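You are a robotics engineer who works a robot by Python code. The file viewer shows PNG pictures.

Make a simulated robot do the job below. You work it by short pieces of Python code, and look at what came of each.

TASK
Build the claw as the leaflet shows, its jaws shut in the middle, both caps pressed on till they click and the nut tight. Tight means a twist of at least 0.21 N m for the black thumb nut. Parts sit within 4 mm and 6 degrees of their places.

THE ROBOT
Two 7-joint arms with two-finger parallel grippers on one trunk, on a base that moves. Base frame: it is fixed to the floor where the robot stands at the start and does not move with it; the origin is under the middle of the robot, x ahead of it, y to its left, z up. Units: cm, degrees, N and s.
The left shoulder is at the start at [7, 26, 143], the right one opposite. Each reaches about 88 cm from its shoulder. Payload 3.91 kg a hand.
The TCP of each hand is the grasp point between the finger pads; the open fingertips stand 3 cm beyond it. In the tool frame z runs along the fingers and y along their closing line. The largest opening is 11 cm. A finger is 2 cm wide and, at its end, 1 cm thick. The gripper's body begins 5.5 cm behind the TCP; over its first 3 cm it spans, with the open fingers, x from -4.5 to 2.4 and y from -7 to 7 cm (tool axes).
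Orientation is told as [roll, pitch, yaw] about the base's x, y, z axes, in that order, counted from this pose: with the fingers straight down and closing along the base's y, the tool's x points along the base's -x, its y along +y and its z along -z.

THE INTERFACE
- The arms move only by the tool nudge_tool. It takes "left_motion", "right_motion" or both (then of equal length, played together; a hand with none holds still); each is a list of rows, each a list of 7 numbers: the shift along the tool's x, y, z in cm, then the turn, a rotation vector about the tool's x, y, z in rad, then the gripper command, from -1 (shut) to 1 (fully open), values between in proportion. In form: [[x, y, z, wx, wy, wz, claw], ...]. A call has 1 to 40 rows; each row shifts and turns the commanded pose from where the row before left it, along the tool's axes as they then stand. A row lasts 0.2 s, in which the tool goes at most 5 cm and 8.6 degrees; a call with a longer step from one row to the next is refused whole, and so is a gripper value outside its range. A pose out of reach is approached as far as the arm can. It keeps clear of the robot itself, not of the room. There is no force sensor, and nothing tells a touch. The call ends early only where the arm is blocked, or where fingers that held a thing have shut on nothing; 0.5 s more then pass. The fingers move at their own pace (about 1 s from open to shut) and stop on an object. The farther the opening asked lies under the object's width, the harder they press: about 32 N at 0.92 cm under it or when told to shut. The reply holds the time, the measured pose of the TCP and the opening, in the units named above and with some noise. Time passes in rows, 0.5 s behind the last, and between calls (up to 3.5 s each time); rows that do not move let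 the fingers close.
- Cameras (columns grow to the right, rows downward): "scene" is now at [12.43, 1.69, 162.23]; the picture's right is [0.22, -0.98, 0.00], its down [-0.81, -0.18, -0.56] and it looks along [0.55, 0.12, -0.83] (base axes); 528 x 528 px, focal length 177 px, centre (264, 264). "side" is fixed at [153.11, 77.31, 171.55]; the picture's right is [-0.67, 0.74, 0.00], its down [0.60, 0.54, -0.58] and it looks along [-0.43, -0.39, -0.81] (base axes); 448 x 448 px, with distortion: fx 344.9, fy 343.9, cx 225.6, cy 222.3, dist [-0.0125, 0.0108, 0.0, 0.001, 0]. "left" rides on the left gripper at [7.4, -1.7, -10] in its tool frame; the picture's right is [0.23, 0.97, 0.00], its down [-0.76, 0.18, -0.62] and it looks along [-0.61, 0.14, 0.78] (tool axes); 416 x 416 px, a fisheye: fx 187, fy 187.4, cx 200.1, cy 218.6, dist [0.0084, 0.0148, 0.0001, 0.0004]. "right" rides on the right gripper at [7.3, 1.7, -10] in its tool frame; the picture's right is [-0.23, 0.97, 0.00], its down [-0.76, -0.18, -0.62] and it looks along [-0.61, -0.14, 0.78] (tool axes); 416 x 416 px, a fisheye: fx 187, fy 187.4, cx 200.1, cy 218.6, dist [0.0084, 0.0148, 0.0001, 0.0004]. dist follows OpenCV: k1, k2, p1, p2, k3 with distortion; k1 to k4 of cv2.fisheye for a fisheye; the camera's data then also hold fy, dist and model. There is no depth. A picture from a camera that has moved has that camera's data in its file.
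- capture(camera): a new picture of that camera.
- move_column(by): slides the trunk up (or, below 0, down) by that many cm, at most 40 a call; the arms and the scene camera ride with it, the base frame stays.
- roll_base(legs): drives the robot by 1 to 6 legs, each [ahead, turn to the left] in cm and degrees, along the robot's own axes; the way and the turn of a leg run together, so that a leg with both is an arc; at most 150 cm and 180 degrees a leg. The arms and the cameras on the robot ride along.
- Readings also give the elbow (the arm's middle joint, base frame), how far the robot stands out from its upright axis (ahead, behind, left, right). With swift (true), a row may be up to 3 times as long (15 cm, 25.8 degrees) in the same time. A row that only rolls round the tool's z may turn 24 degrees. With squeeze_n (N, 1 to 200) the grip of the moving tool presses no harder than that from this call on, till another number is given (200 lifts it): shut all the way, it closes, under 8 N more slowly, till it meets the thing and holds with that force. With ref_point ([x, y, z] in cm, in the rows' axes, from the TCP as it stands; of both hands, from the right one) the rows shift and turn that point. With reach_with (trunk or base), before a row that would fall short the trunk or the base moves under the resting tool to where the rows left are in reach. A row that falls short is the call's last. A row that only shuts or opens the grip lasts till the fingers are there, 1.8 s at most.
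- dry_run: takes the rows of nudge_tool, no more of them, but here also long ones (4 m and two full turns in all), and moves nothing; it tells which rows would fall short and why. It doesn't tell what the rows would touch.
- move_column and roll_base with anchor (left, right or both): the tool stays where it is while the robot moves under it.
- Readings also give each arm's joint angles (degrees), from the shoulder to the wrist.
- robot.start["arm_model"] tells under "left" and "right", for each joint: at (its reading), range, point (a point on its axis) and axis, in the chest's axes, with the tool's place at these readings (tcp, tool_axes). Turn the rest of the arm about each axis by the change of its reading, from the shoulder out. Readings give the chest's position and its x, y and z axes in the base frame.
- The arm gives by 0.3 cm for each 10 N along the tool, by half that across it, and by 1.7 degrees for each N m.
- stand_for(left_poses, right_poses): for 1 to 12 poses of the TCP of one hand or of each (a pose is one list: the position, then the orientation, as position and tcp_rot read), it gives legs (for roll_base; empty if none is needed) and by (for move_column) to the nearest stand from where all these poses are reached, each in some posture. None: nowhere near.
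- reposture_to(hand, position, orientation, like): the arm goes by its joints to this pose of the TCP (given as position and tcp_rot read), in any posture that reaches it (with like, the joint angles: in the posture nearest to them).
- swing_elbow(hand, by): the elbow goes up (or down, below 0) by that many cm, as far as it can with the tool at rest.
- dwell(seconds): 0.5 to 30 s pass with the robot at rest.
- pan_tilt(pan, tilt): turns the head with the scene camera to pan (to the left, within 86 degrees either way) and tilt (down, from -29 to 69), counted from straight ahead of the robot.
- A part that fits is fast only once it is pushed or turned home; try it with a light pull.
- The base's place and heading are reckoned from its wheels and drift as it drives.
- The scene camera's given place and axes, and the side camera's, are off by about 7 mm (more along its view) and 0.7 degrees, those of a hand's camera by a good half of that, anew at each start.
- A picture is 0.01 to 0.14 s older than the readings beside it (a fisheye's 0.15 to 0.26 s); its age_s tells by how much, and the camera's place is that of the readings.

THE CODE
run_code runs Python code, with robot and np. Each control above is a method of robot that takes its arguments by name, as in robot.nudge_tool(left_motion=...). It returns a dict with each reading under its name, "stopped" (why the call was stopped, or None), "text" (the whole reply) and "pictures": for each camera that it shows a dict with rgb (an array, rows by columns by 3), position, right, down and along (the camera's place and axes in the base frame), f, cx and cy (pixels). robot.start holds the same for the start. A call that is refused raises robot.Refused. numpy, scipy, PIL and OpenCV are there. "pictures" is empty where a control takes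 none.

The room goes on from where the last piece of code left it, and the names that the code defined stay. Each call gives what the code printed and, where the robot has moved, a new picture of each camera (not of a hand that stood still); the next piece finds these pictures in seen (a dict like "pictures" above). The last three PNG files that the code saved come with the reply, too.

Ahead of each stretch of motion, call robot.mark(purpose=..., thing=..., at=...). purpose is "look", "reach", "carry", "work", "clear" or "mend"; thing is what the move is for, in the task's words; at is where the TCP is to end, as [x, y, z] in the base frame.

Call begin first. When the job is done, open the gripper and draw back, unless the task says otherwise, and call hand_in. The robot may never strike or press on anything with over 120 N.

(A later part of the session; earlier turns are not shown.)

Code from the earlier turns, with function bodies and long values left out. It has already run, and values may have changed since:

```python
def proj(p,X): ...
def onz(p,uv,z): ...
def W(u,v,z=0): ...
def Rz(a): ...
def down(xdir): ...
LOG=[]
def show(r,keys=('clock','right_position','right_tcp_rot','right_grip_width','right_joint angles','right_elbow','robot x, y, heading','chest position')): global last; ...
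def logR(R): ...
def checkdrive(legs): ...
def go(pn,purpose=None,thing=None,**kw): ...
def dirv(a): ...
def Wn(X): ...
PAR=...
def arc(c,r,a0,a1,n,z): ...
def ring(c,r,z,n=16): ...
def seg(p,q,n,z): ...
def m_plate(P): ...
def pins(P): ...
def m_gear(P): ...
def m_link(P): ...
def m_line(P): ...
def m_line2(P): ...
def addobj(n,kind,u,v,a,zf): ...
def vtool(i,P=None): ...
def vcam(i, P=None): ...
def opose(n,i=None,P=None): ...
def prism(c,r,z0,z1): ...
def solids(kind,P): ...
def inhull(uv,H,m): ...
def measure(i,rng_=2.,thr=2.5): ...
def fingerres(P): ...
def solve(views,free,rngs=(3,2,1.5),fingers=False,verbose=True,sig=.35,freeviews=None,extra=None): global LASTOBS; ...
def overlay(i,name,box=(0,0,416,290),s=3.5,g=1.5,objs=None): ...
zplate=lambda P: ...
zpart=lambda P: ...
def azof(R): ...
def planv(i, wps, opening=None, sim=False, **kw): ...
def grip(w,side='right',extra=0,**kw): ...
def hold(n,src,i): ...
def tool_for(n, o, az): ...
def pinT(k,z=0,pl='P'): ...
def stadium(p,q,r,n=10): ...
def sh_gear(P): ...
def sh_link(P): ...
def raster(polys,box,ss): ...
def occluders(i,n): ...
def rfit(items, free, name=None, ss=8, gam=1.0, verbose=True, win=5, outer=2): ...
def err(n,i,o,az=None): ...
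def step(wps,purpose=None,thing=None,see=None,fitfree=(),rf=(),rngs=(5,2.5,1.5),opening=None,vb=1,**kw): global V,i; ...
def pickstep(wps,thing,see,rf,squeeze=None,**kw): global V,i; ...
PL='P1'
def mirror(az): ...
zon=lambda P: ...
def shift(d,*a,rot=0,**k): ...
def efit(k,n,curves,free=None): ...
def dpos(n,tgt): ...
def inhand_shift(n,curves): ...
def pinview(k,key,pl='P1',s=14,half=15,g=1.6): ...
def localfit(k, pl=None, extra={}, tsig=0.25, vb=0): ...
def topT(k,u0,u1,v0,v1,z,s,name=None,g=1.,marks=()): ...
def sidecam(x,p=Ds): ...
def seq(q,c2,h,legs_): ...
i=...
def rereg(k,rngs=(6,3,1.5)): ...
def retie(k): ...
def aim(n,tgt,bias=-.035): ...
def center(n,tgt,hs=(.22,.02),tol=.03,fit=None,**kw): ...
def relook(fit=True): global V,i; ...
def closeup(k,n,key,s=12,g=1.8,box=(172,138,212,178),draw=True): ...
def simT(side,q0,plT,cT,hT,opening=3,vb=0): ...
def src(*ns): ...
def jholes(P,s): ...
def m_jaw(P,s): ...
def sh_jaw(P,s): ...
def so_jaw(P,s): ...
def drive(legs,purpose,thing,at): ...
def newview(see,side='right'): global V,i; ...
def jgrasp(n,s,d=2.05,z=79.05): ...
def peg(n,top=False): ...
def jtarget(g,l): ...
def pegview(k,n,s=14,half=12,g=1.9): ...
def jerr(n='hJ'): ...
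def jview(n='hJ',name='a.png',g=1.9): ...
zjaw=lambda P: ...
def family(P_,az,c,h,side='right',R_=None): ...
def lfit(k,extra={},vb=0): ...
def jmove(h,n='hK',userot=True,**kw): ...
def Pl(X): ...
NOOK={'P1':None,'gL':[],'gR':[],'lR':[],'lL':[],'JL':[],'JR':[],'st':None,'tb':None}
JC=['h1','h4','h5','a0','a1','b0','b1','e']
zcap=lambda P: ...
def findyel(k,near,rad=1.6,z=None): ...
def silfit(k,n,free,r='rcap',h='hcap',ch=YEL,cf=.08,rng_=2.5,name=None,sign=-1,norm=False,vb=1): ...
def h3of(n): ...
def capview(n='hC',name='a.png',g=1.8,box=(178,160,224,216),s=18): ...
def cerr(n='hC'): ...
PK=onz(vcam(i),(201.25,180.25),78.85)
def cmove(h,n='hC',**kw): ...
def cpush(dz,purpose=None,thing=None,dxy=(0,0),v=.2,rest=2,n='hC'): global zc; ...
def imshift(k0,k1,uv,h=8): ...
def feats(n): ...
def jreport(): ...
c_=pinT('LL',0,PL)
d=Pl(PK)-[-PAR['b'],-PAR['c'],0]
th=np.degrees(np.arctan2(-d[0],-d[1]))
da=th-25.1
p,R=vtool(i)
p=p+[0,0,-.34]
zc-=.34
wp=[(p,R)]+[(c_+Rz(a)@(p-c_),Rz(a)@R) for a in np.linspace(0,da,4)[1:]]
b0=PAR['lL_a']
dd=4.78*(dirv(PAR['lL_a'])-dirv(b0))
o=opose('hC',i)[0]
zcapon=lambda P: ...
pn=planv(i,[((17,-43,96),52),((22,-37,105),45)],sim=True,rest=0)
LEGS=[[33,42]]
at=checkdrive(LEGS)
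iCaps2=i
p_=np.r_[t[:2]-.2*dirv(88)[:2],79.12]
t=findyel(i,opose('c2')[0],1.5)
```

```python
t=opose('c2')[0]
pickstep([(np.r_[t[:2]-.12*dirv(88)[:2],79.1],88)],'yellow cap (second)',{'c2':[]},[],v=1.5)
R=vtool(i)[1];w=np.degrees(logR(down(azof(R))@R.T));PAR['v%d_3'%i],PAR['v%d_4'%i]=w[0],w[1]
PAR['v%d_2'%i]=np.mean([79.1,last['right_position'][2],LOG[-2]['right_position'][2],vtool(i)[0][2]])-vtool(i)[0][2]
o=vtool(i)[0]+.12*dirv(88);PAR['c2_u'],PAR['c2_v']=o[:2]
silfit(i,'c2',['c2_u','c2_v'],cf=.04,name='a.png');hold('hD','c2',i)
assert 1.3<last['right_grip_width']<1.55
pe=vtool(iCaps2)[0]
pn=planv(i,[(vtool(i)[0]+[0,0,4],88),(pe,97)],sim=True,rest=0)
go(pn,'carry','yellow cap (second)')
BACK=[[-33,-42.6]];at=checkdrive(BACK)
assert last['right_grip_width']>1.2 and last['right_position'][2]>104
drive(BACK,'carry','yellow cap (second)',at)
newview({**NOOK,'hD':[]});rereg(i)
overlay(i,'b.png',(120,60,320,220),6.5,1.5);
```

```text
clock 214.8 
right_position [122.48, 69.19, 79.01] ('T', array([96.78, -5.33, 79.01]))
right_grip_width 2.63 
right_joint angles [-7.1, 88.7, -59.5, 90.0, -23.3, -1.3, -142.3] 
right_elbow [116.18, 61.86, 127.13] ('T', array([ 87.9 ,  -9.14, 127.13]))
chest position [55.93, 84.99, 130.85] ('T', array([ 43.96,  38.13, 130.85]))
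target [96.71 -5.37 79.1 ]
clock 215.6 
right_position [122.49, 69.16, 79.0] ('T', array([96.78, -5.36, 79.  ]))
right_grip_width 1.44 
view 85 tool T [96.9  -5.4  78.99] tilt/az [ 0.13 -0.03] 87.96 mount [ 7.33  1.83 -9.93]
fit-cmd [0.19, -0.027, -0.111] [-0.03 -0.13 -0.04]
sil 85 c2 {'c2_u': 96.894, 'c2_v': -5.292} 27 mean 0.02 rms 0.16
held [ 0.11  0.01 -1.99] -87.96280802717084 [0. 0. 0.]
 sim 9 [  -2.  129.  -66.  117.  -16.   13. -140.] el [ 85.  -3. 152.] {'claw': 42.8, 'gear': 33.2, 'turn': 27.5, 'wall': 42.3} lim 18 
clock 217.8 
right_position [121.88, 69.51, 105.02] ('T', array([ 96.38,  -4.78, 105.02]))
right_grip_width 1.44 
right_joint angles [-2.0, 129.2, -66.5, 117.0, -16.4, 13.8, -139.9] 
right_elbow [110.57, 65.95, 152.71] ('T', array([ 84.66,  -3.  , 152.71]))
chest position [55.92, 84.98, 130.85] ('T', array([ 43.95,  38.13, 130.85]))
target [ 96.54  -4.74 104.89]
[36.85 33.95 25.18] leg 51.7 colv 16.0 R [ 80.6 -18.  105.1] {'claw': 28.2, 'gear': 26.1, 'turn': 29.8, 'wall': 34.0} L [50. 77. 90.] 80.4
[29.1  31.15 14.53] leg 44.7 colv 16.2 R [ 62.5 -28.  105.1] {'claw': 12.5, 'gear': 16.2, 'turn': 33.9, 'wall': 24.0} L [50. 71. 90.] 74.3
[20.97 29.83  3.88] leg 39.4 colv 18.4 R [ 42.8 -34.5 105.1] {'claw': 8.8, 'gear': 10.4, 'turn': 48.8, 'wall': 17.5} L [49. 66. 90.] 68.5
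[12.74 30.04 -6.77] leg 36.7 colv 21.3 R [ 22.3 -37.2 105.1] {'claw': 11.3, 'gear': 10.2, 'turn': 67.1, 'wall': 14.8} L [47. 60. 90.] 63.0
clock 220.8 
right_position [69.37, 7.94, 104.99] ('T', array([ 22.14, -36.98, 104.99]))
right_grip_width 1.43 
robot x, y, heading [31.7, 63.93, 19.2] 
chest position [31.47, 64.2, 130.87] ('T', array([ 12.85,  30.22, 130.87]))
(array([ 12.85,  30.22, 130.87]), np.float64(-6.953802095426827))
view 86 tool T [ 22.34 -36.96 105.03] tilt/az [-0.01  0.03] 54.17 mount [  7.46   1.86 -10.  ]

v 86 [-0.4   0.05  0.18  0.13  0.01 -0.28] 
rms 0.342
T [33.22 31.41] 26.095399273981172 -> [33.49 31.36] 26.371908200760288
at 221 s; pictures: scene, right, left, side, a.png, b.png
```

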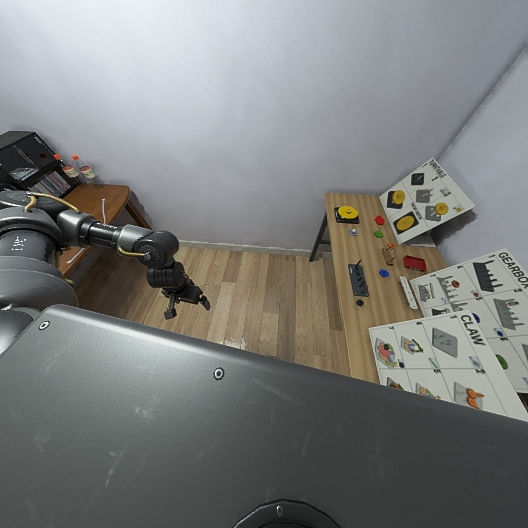

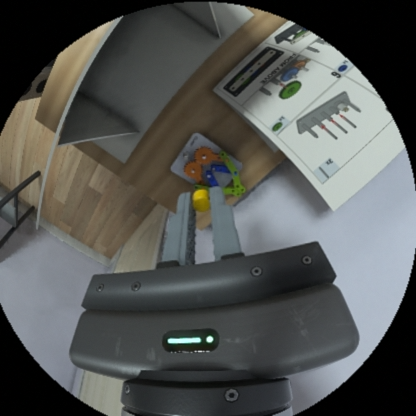

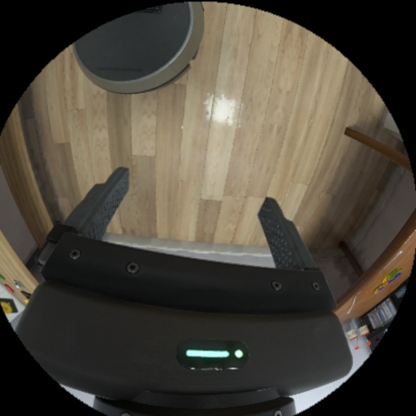

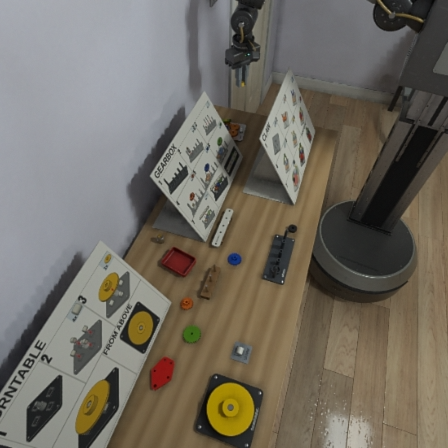

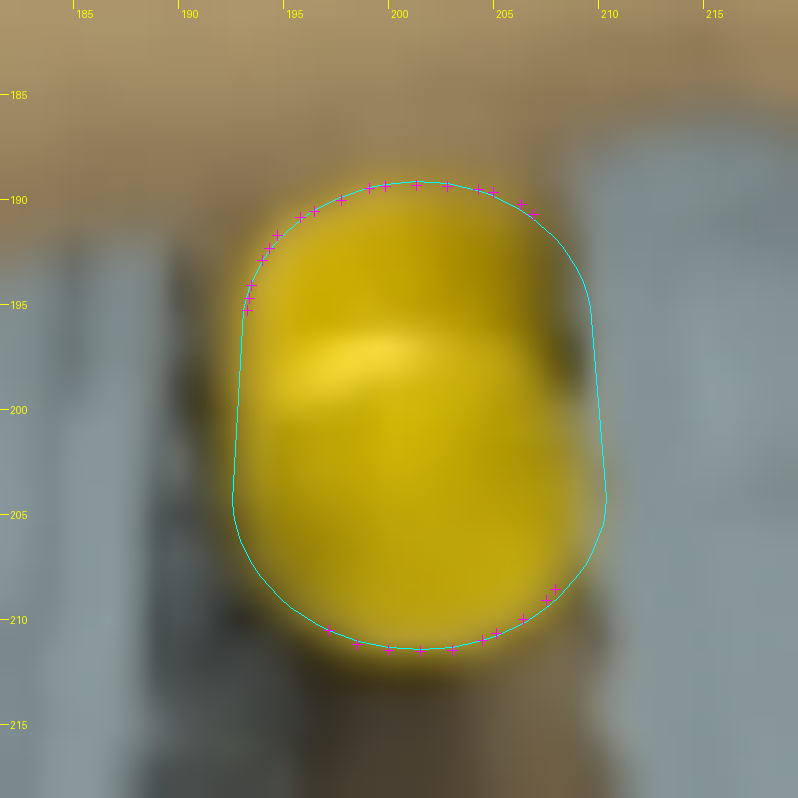

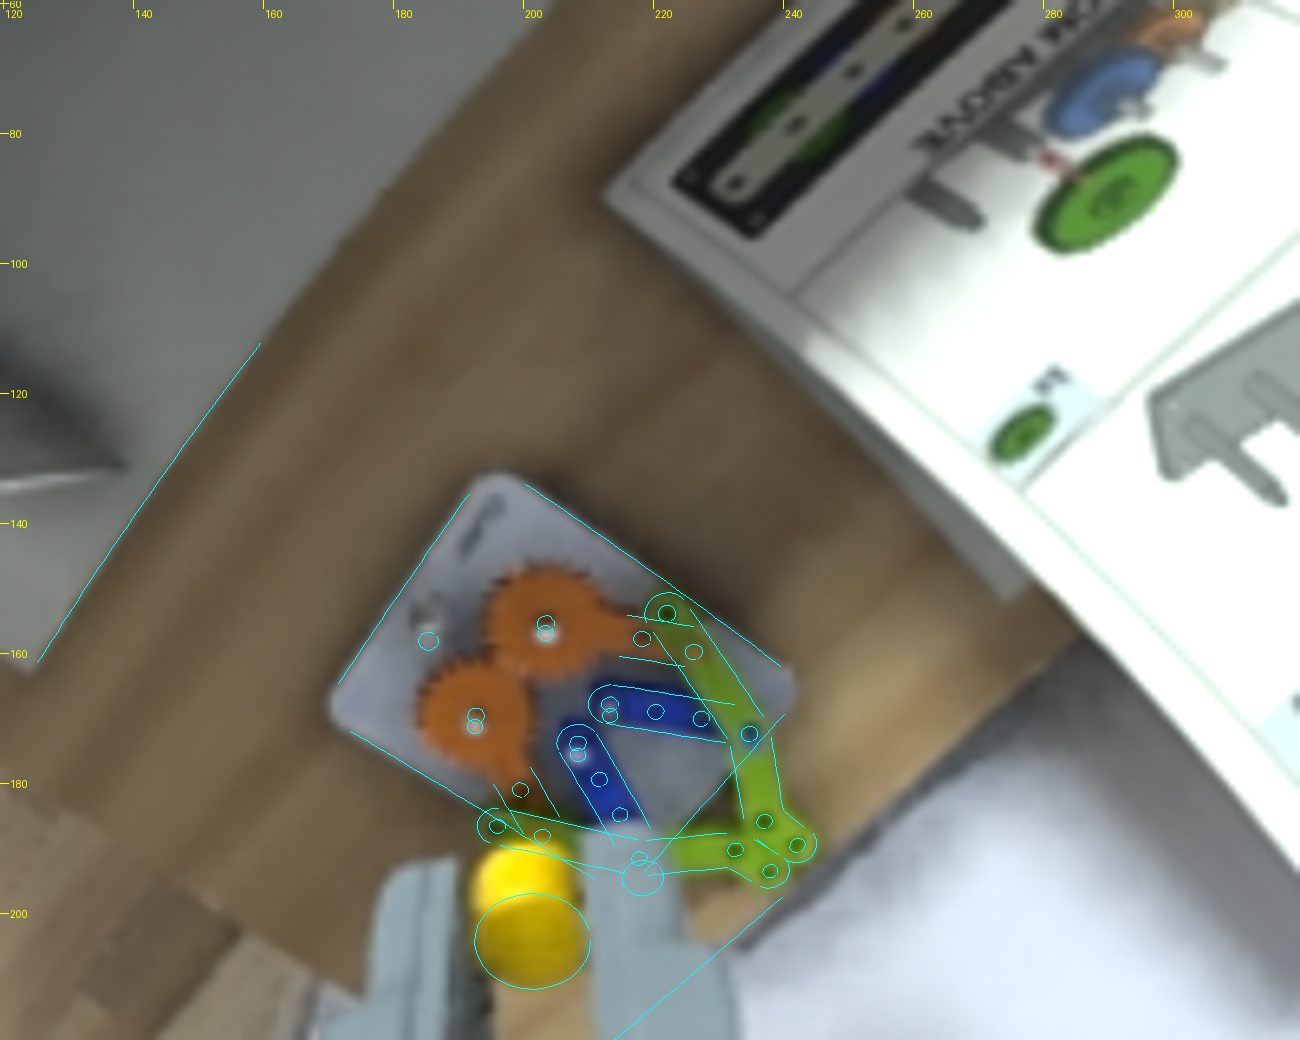

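```python
PK=h3of('JR');print(PK);PAR['hD_v']=.02
PAR['v%d_2'%i]=.0
pre=PK-1.25*dirv(55)+[0,0,3.24+.45]
step([((18.5,-44,96),55),(pre+[-.2,.4,3],55),(pre,55)],'carry','yellow cap (second)',rest=4,sim=True,vb=0);lfit(i,vb=2);retie(i);print(vtool(i)[0])
sv=dict(PAR);silfit(i,'hD',['hD_u','hD_v'],cf=.04,ch=(.7,0,-.7));PAR.update(sv)
capview('hD');cerr('hD');
```

```text
[ 20.47 -47.95  78.85]
 sim 13 [  -7.   88.  -56.   67.  -29.   19. -163.] el [ 13. -34. 127.] {'claw': 10.4, 'gear': 1.1, 'turn': 65.8, 'wall': 3.1} lim 9 
clock 223.6 
right_position [72.52, -3.62, 82.6] ('T', array([ 19.43, -48.68,  82.6 ]))
right_grip_width 1.43 
right_joint angles [-8.5, 88.9, -55.5, 67.6, -27.6, 18.8, -162.4] 
right_elbow [60.21, 6.54, 127.17] ('T', array([ 12.91, -34.11, 127.17]))
chest position [31.42, 64.16, 130.87] ('T', array([ 12.72,  30.31, 130.87]))
target [ 19.75 -48.98  82.54]
view 87 tool T [ 19.51 -48.69  82.41] tilt/az [-0.03 -0.12] 54.89 mount [ 7.38  1.76 -9.78]
fit-cmd [-0.208, 0.225, -0.016] [-0.23 -0.34 -0.2 ]

v 87 [ 0.03 -0.06  0.04  0.02 -0.02 -0.16]  P1.e0:27,-0.08/0.33 P1.e1:20,0.23/0.20 P1.e2:14,-0.20/0.09 P1.e3:3,0.55/0.05 P1.GR:16,-0.28/0.21 P1.GL:16,-0.37/0.21 P1.LR:16,-0.57/0.24 P1.LL:15,-0.37/0.47 P1.S:12,0.29/0.44
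rms 0.407
[ 19.55 -48.75  82.45]
sil 87 hD {'hD_u': 0.097, 'hD_v': 0.013} 27 mean 0.08 rms 0.17
cap-peg [-0.876, -0.71, 0.341] tool xy [-1.086, -0.305] z 82.452
at 224 s; pictures: scene, right, side, a.png
```

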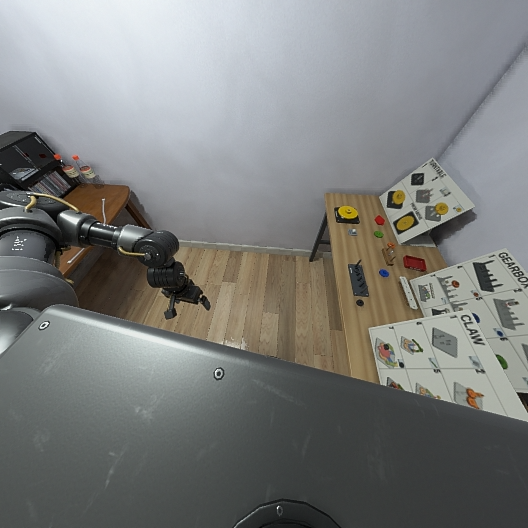

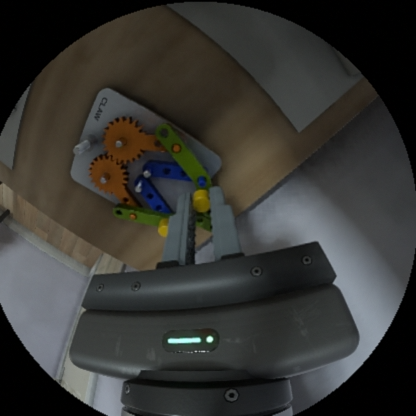

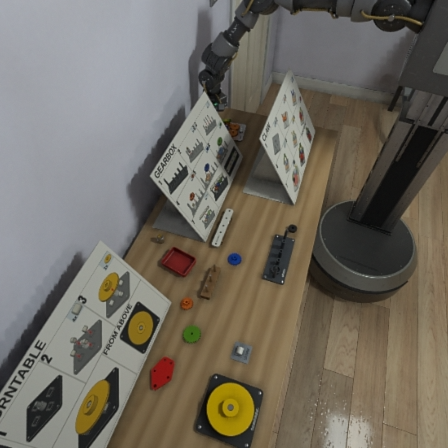

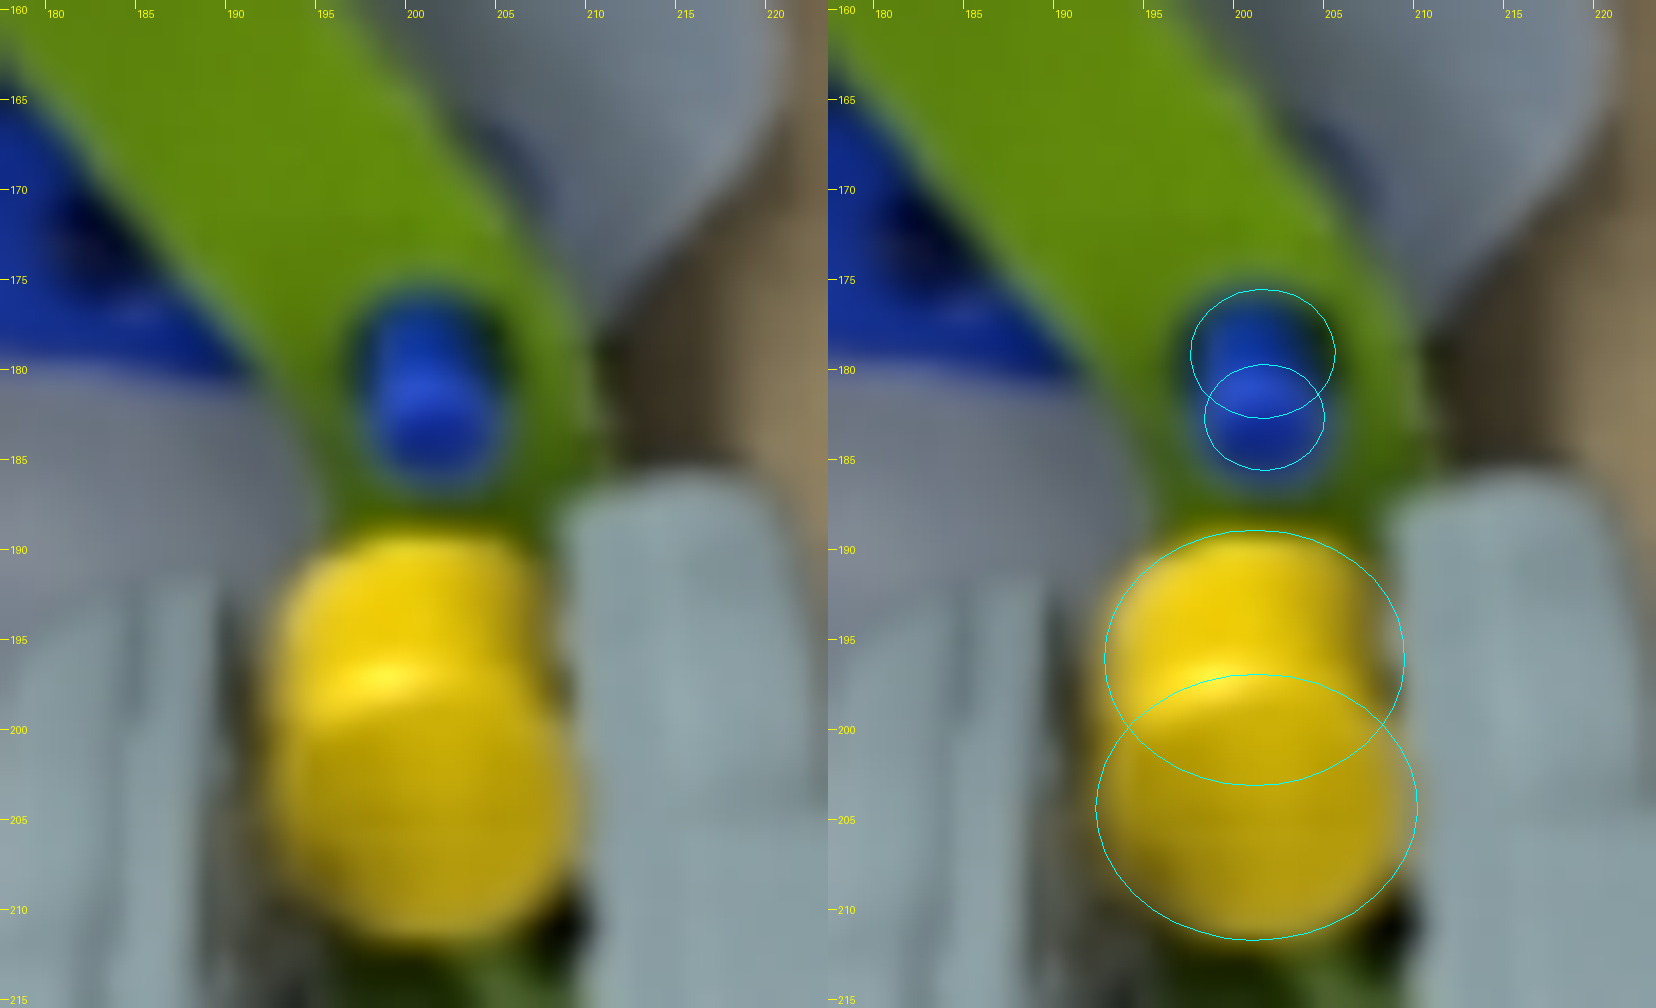

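```python
PK=onz(vcam(i),(201.6,183.3),78.85);print(PK)
zc=vtool(i)[0][2]+.12-cerr('hD')[2]
cmove(.12,'hD',v=.6,rest=7,vb=0);capview('hD');print(zc)
```

```text
[ 20.42 -47.98  78.85]
cap-peg [-0.825, -0.681, 0.341] tool xy [-1.033, -0.28] z 82.452
cap-peg [-0.825, -0.681, 0.341] tool xy [-1.033, -0.28] z 82.452
clock 225.7 
right_position [73.24, -2.79, 82.31] ('T', array([ 20.48, -48.32,  82.31]))
right_grip_width 1.43 
right_joint angles [-7.2, 88.3, -54.5, 68.2, -29.7, 17.3, -162.9] 
right_elbow [60.16, 6.66, 126.63] ('T', array([ 12.96, -34.04, 126.63]))
chest position [31.42, 64.16, 130.87] ('T', array([ 12.75,  30.24, 130.87]))
target [ 20.37 -48.07  82.23]
view 88 tool T [ 20.47 -48.34  82.26] tilt/az [-0.01 -0.12] 54.82 mount [ 7.32  1.7  -9.92]
fit-cmd [0.099, -0.186, 0.08] [-0.23 -0.3   0.03]
cap-peg [0.082, -0.192, 0.084] tool xy [-0.109, 0.178] z 82.195
82.23128364559028
at 226 s; pictures: scene, right, side, a.png
```

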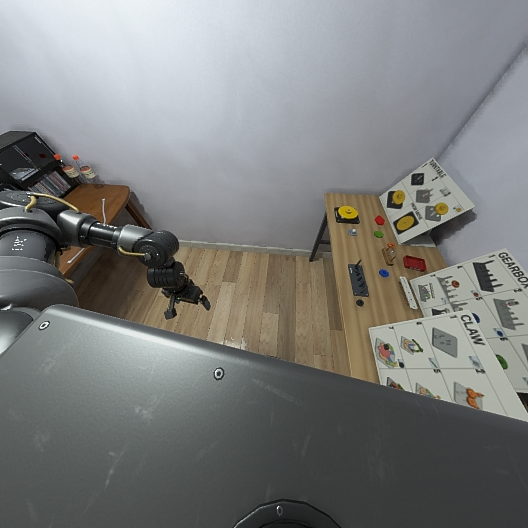

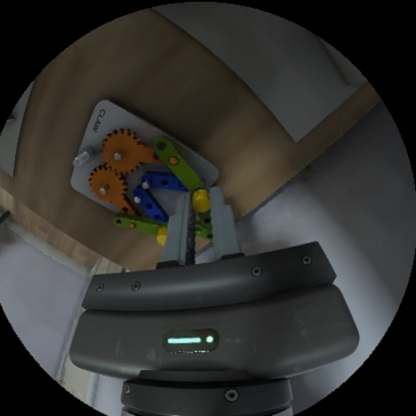

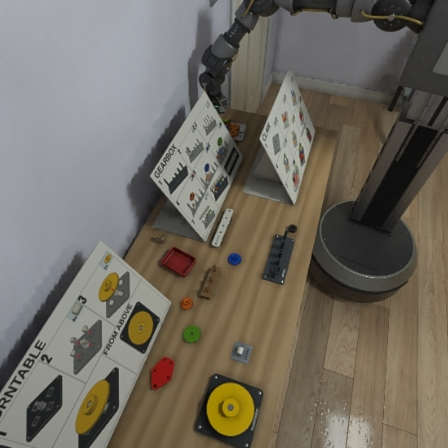

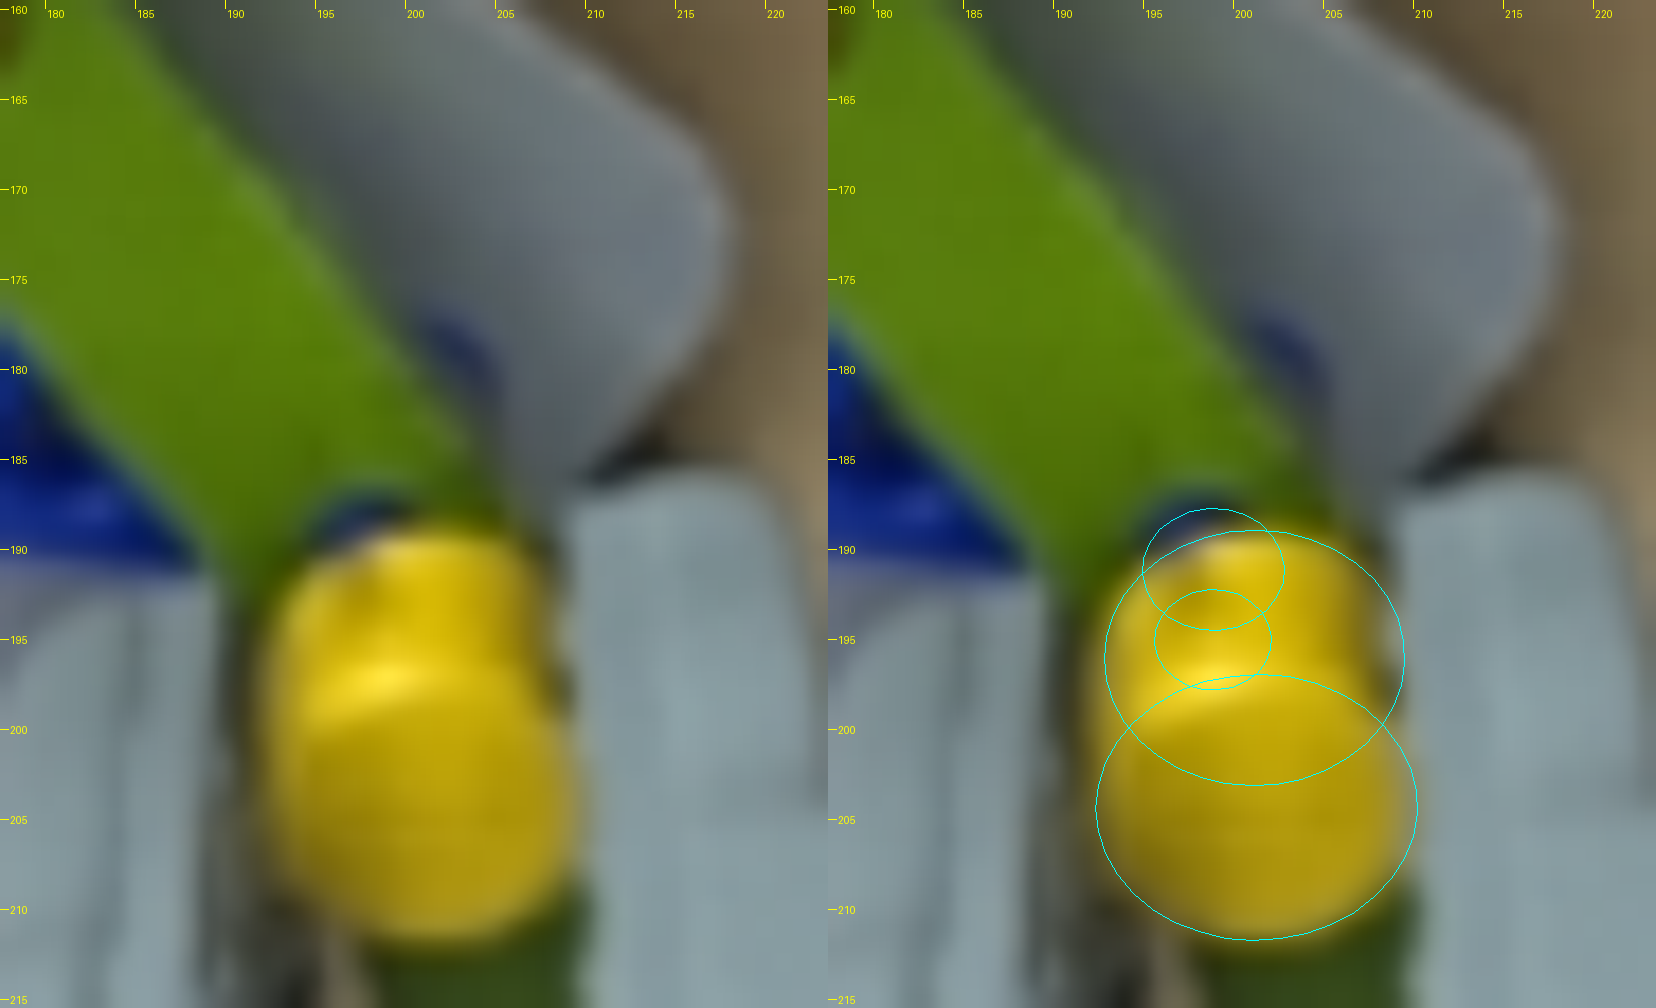

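```python
zc+=.05-cerr('hD')[2]
e=cmove(.05,'hD',v=.3,rest=5,vb=0);capview('hD');print(zc)
```

```text
cap-peg [0.082, -0.192, 0.084] tool xy [-0.109, 0.178] z 82.195
cap-peg [0.082, -0.192, 0.084] tool xy [-0.109, 0.178] z 82.195
clock 227.2 
right_position [73.18, -2.71, 82.29] ('T', array([ 20.46, -48.22,  82.29]))
right_grip_width 1.43 
right_joint angles [-7.5, 88.4, -54.7, 68.6, -29.2, 17.2, -162.6] 
right_elbow [60.07, 6.65, 127.17] ('T', array([ 12.87, -34.01, 127.17]))
chest position [31.42, 64.16, 130.87] ('T', array([ 12.75,  30.24, 130.87]))
target [ 20.37 -48.07  82.16]
view 89 tool T [ 20.44 -48.21  82.25] tilt/az [ 0.05 -0.13] 54.8 mount [ 7.33  1.67 -9.93]
fit-cmd [0.021, -0.059, 0.085] [-0.18 -0.2   0.12]
cap-peg [0.007, -0.067, 0.061] tool xy [-0.051, 0.044] z 82.173
82.19726701781182
at 227 s; pictures: scene, side, a.png
```

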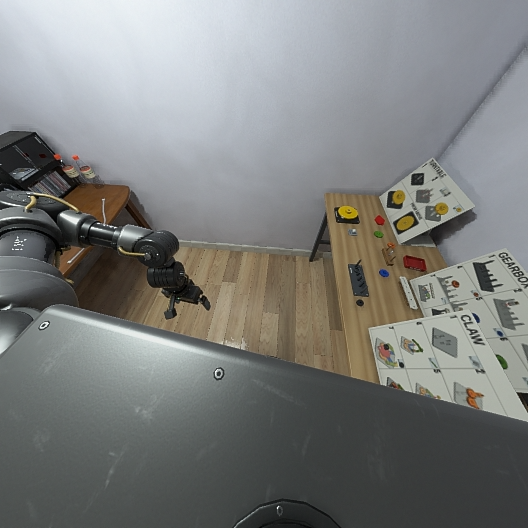

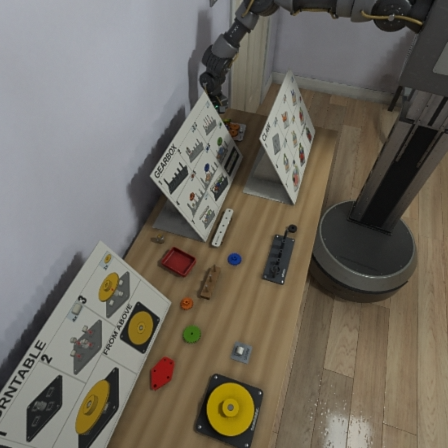

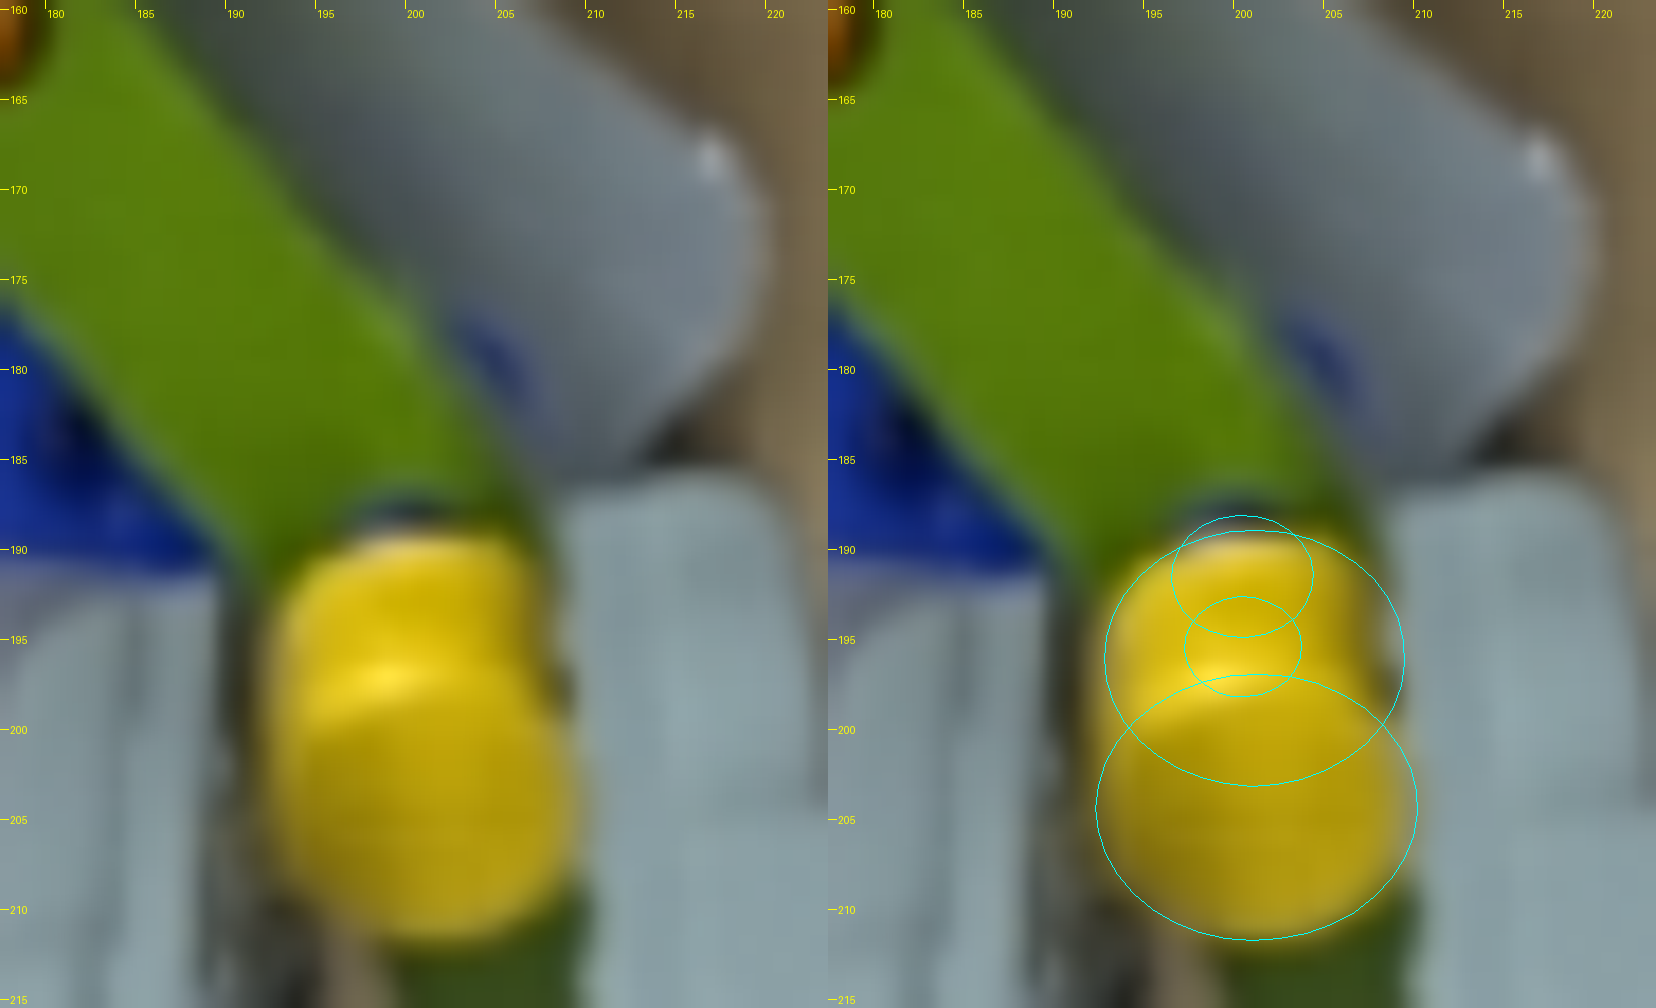

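```python
d=np.array([-.012,.055,0])
shift([d+[0,0,-.02],d+[0,0,-.12]],v=.1,blend=.01,rest=3,vb=0);zc-=.12;lfit(i);e=cerr('hD');print('zc',zc)
if np.hypot(*e[:2])<.045: cpush(-.4,'work','yellow cap (second)',dxy=-.5*e[:2],n='hD')
capview('hD')
```

```text
clock 228.5 
right_position [73.06, -2.63, 82.06] ('T', array([ 20.39, -48.09,  82.06]))
right_grip_width 1.43 
right_joint angles [-7.5, 88.3, -54.7, 68.6, -29.2, 17.0, -162.6] 
right_elbow [60.15, 6.93, 127.05] ('T', array([ 13.07, -33.79, 127.05]))
chest position [31.42, 64.16, 130.87] ('T', array([ 12.75,  30.24, 130.87]))
target [ 20.36 -48.08  82.05]
view 90 tool T [ 20.51 -48.04  82.12] tilt/az [ 0.01 -0.08] 54.95 mount [  7.45   1.75 -10.03]
fit-cmd [0.045, 0.053, 0.069] [-0.25 -0.13  0.06]
cap-peg [0.015, 0.022, -0.085] tool xy [0.026, -0.001] z 82.026
zc 82.07726701781182
clock 229.6 
right_position [73.08, -2.68, 81.81] ('T', array([ 20.38, -48.15,  81.81]))
right_grip_width 1.43 
right_joint angles [-7.1, 87.5, -54.5, 67.8, -29.7, 16.9, -163.2] 
right_elbow [59.99, 7.01, 126.54] ('T', array([ 12.96, -33.65, 126.54]))
chest position [31.42, 64.16, 130.87] ('T', array([ 12.75,  30.24, 130.87]))
target [ 20.38 -48.06  81.63]
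view 91 tool T [ 20.53 -48.08  81.85] tilt/az [-0.   -0.08] 54.92 mount [ 7.49  1.77 -9.99]
fit-cmd [0.058, 0.039, 0.077] [-0.25 -0.25  0.07]
cap-peg [0.05, 0.042, -0.508] tool xy [0.064, 0.016] z 81.603
zc 81.677 fit 81.603 read 81.81 81.85 -> F~-2 N
sil 91 hD {'hD_z': -1.983, 'hD_v': 0.019} 27 mean 0.12 rms 0.17
at 230 s; pictures: scene, right, side, a.png
```

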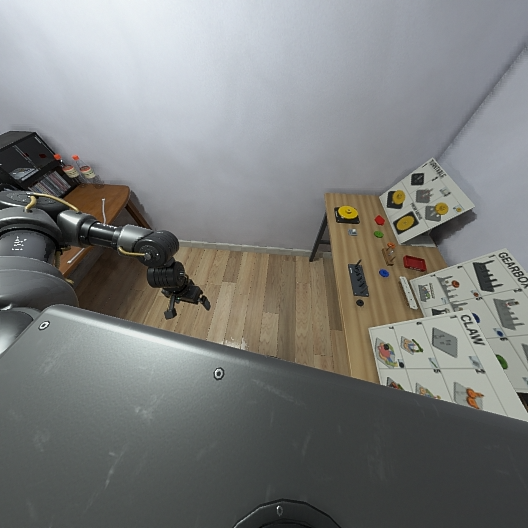

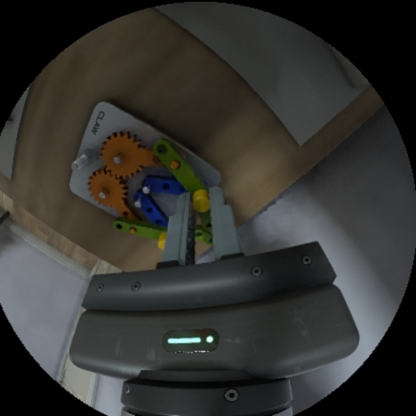

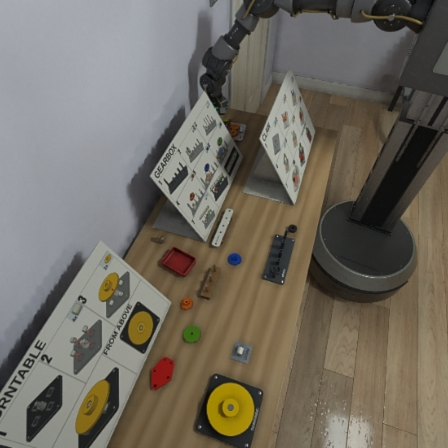

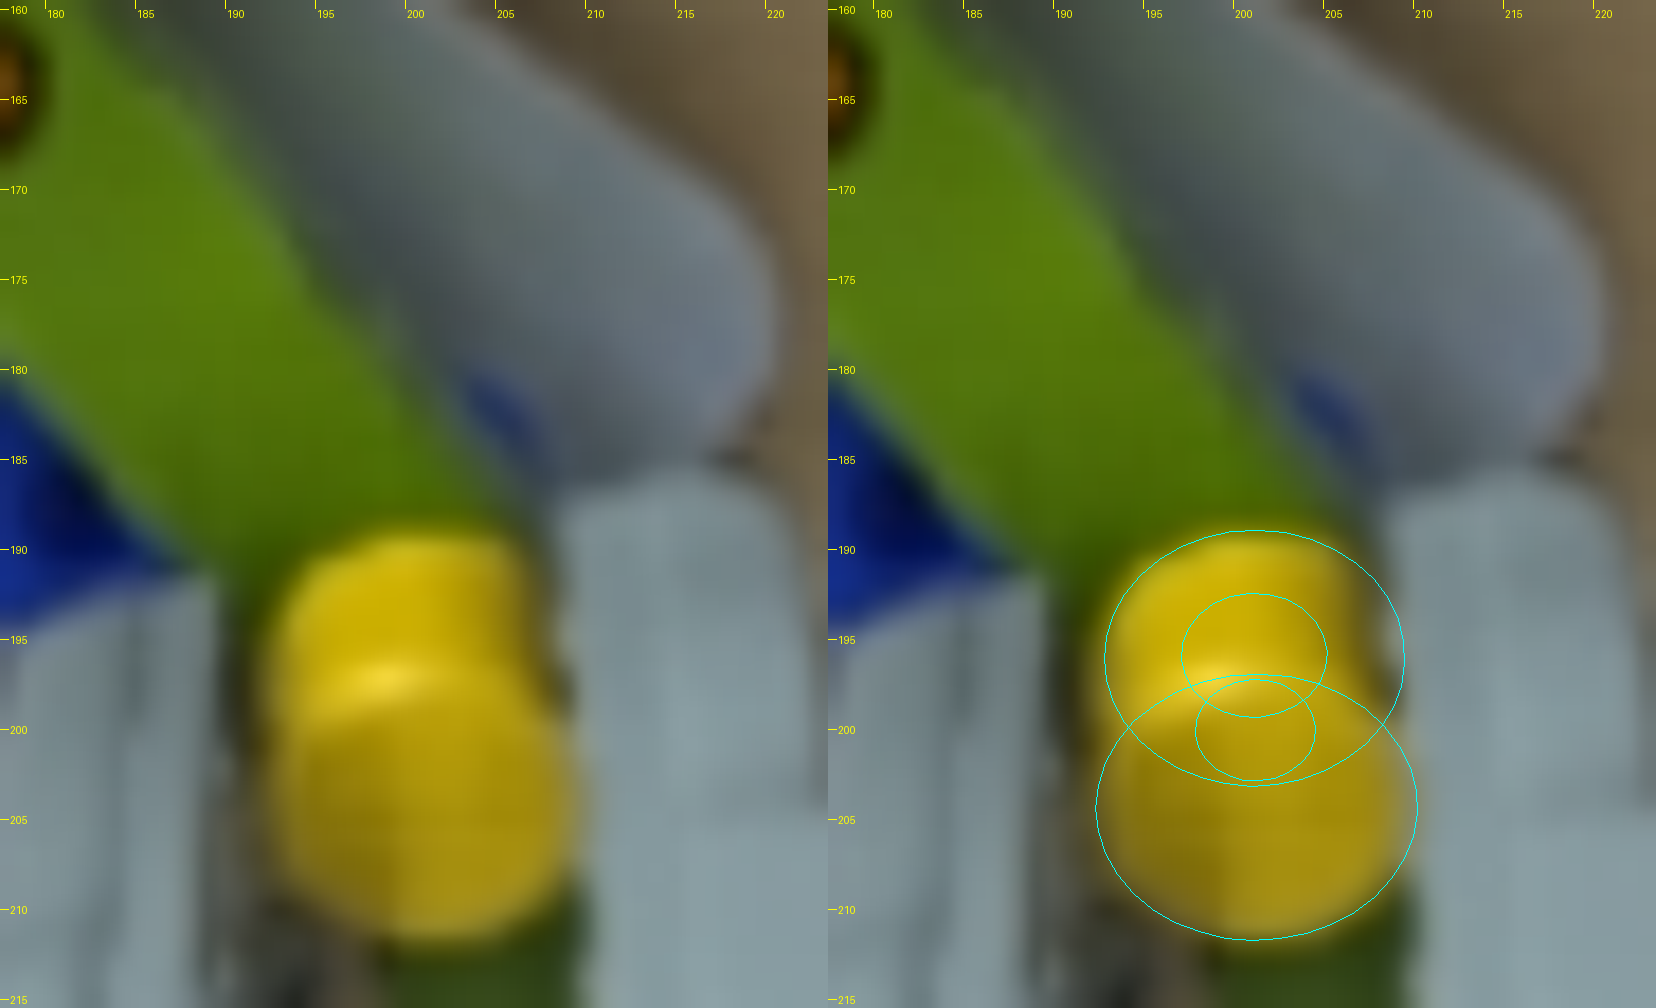

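```python
cpush(-1.02,dxy=(-.02,-.015),v=.22,n='hD');iP=i;capview('hD')
```

```text
clock 231.5 
right_position [73.08, -2.73, 81.4] ('T', array([ 20.36, -48.19,  81.4 ]))
right_grip_width 1.43 
right_joint angles [-6.6, 86.5, -54.2, 66.5, -30.6, 16.8, -164.2] 
right_elbow [60.23, 6.95, 125.91] ('T', array([ 13.15, -33.81, 125.91]))
chest position [31.16, 64.41, 131.01] ('T', array([ 12.63,  30.58, 131.01]))
target [ 20.4  -48.05  80.58]
view 92 tool T [ 20.55 -48.06  81.39] tilt/az [ 0.08 -0.37] 54.87 mount [ 7.55  1.76 -9.97]
fit-cmd [0.018, -0.005, 0.835] [-0.42 -0.2   0.03]
cap-peg [0.039, -0.001, -0.741] tool xy [0.025, 0.029] z 81.37
zc 80.657 fit 81.370 read 81.40 81.39 -> F~24 N
sil 92 hD {'hD_z': -1.981, 'hD_v': 0.016} 27 mean 0.13 rms 0.18
at 232 s; pictures: scene, side, a.png
```

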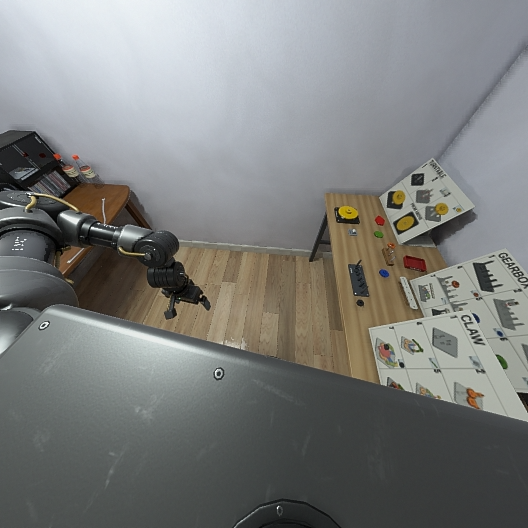

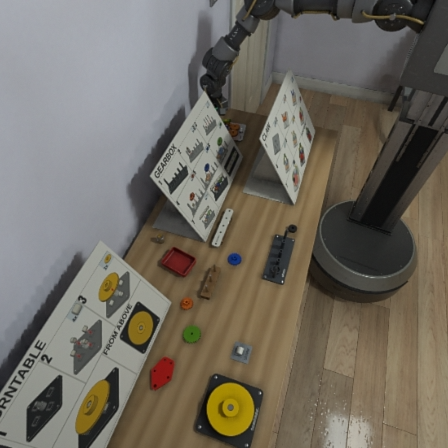

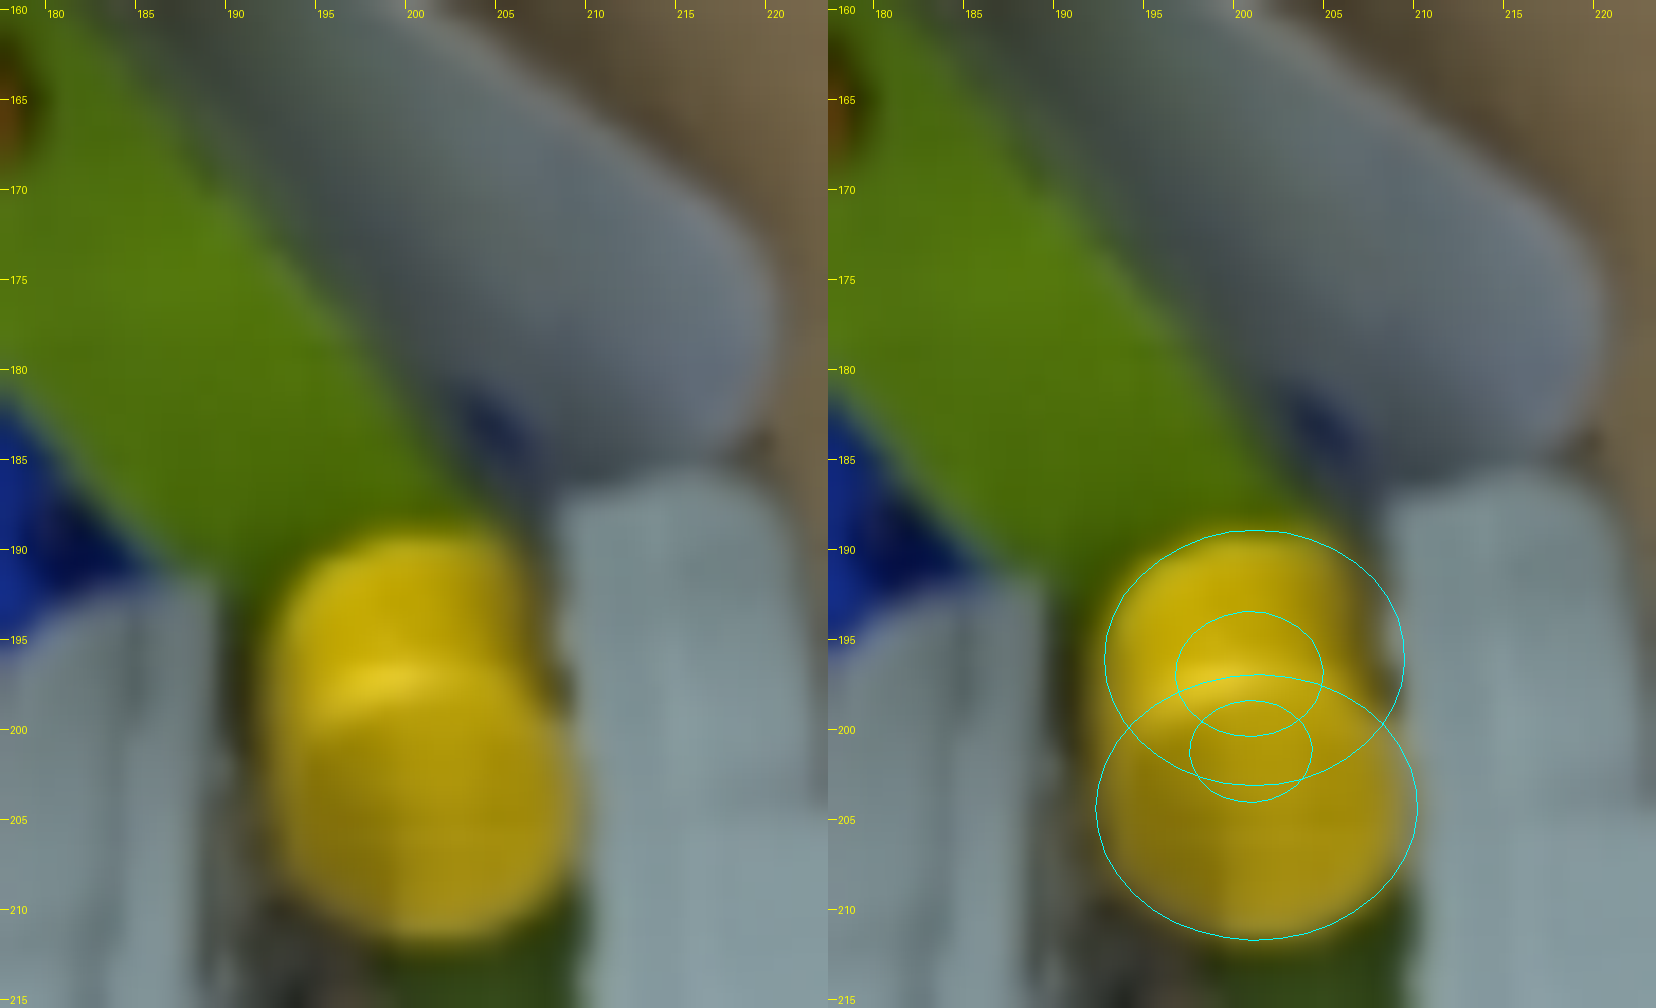

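```python
cpush(+1.03,v=.35,rest=3,n='hD')
for n in('lR','JR','lL','gL'):
    c=vcam(iP);X=feats(n)[:1 if n in('JR','lR') else 2];print(n,imshift(iP,i,proj(c,X),6),'if left behind',(proj(vcam(i),X)-proj(c,X)).round(2).tolist())
overlay(i,'a.png',(50,70,270,260),6,1.6);
```

```text
clock 233.2 
right_position [73.14, -2.59, 81.66] ('T', array([ 20.48, -48.09,  81.66]))
right_grip_width 1.43 
right_joint angles [-7.1, 87.4, -54.4, 67.8, -29.8, 16.8, -163.2] 
right_elbow [60.08, 6.61, 126.55] ('T', array([ 12.86, -34.05, 126.55]))
chest position [31.36, 64.17, 130.85] ('T', array([ 12.7 ,  30.28, 130.85]))
target [ 20.41 -48.06  82.4 ]
view 93 tool T [ 20.47 -48.07  81.49] tilt/az [-0.09 -0.12] 54.91 mount [ 7.35  1.69 -9.8 ]
fit-cmd [0.018, 0.062, -0.739] [-0.03 -0.12  0.03]
cap-peg [0.036, 0.063, -0.551] tool xy [0.073, -0.007] z 81.56
zc 81.687 fit 81.560 read 81.66 81.49 -> F~-4 N
sil 93 hD {'hD_z': -1.985, 'hD_v': 0.019} 27 mean 0.09 rms 0.15
lR [[-0.14, 0.32]] if left behind [[0.98, -0.73]]
JR [[0.28, -0.13]] if left behind [[1.14, -0.34]]
lL [[0.48, -1.34], [0.9, -0.78]] if left behind [[1.06, -0.95], [0.93, -0.99]]
gL [[1.3, -0.91]] if left behind [[1.26, -1.02]]
at 233 s; pictures: scene, side, a.png
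```

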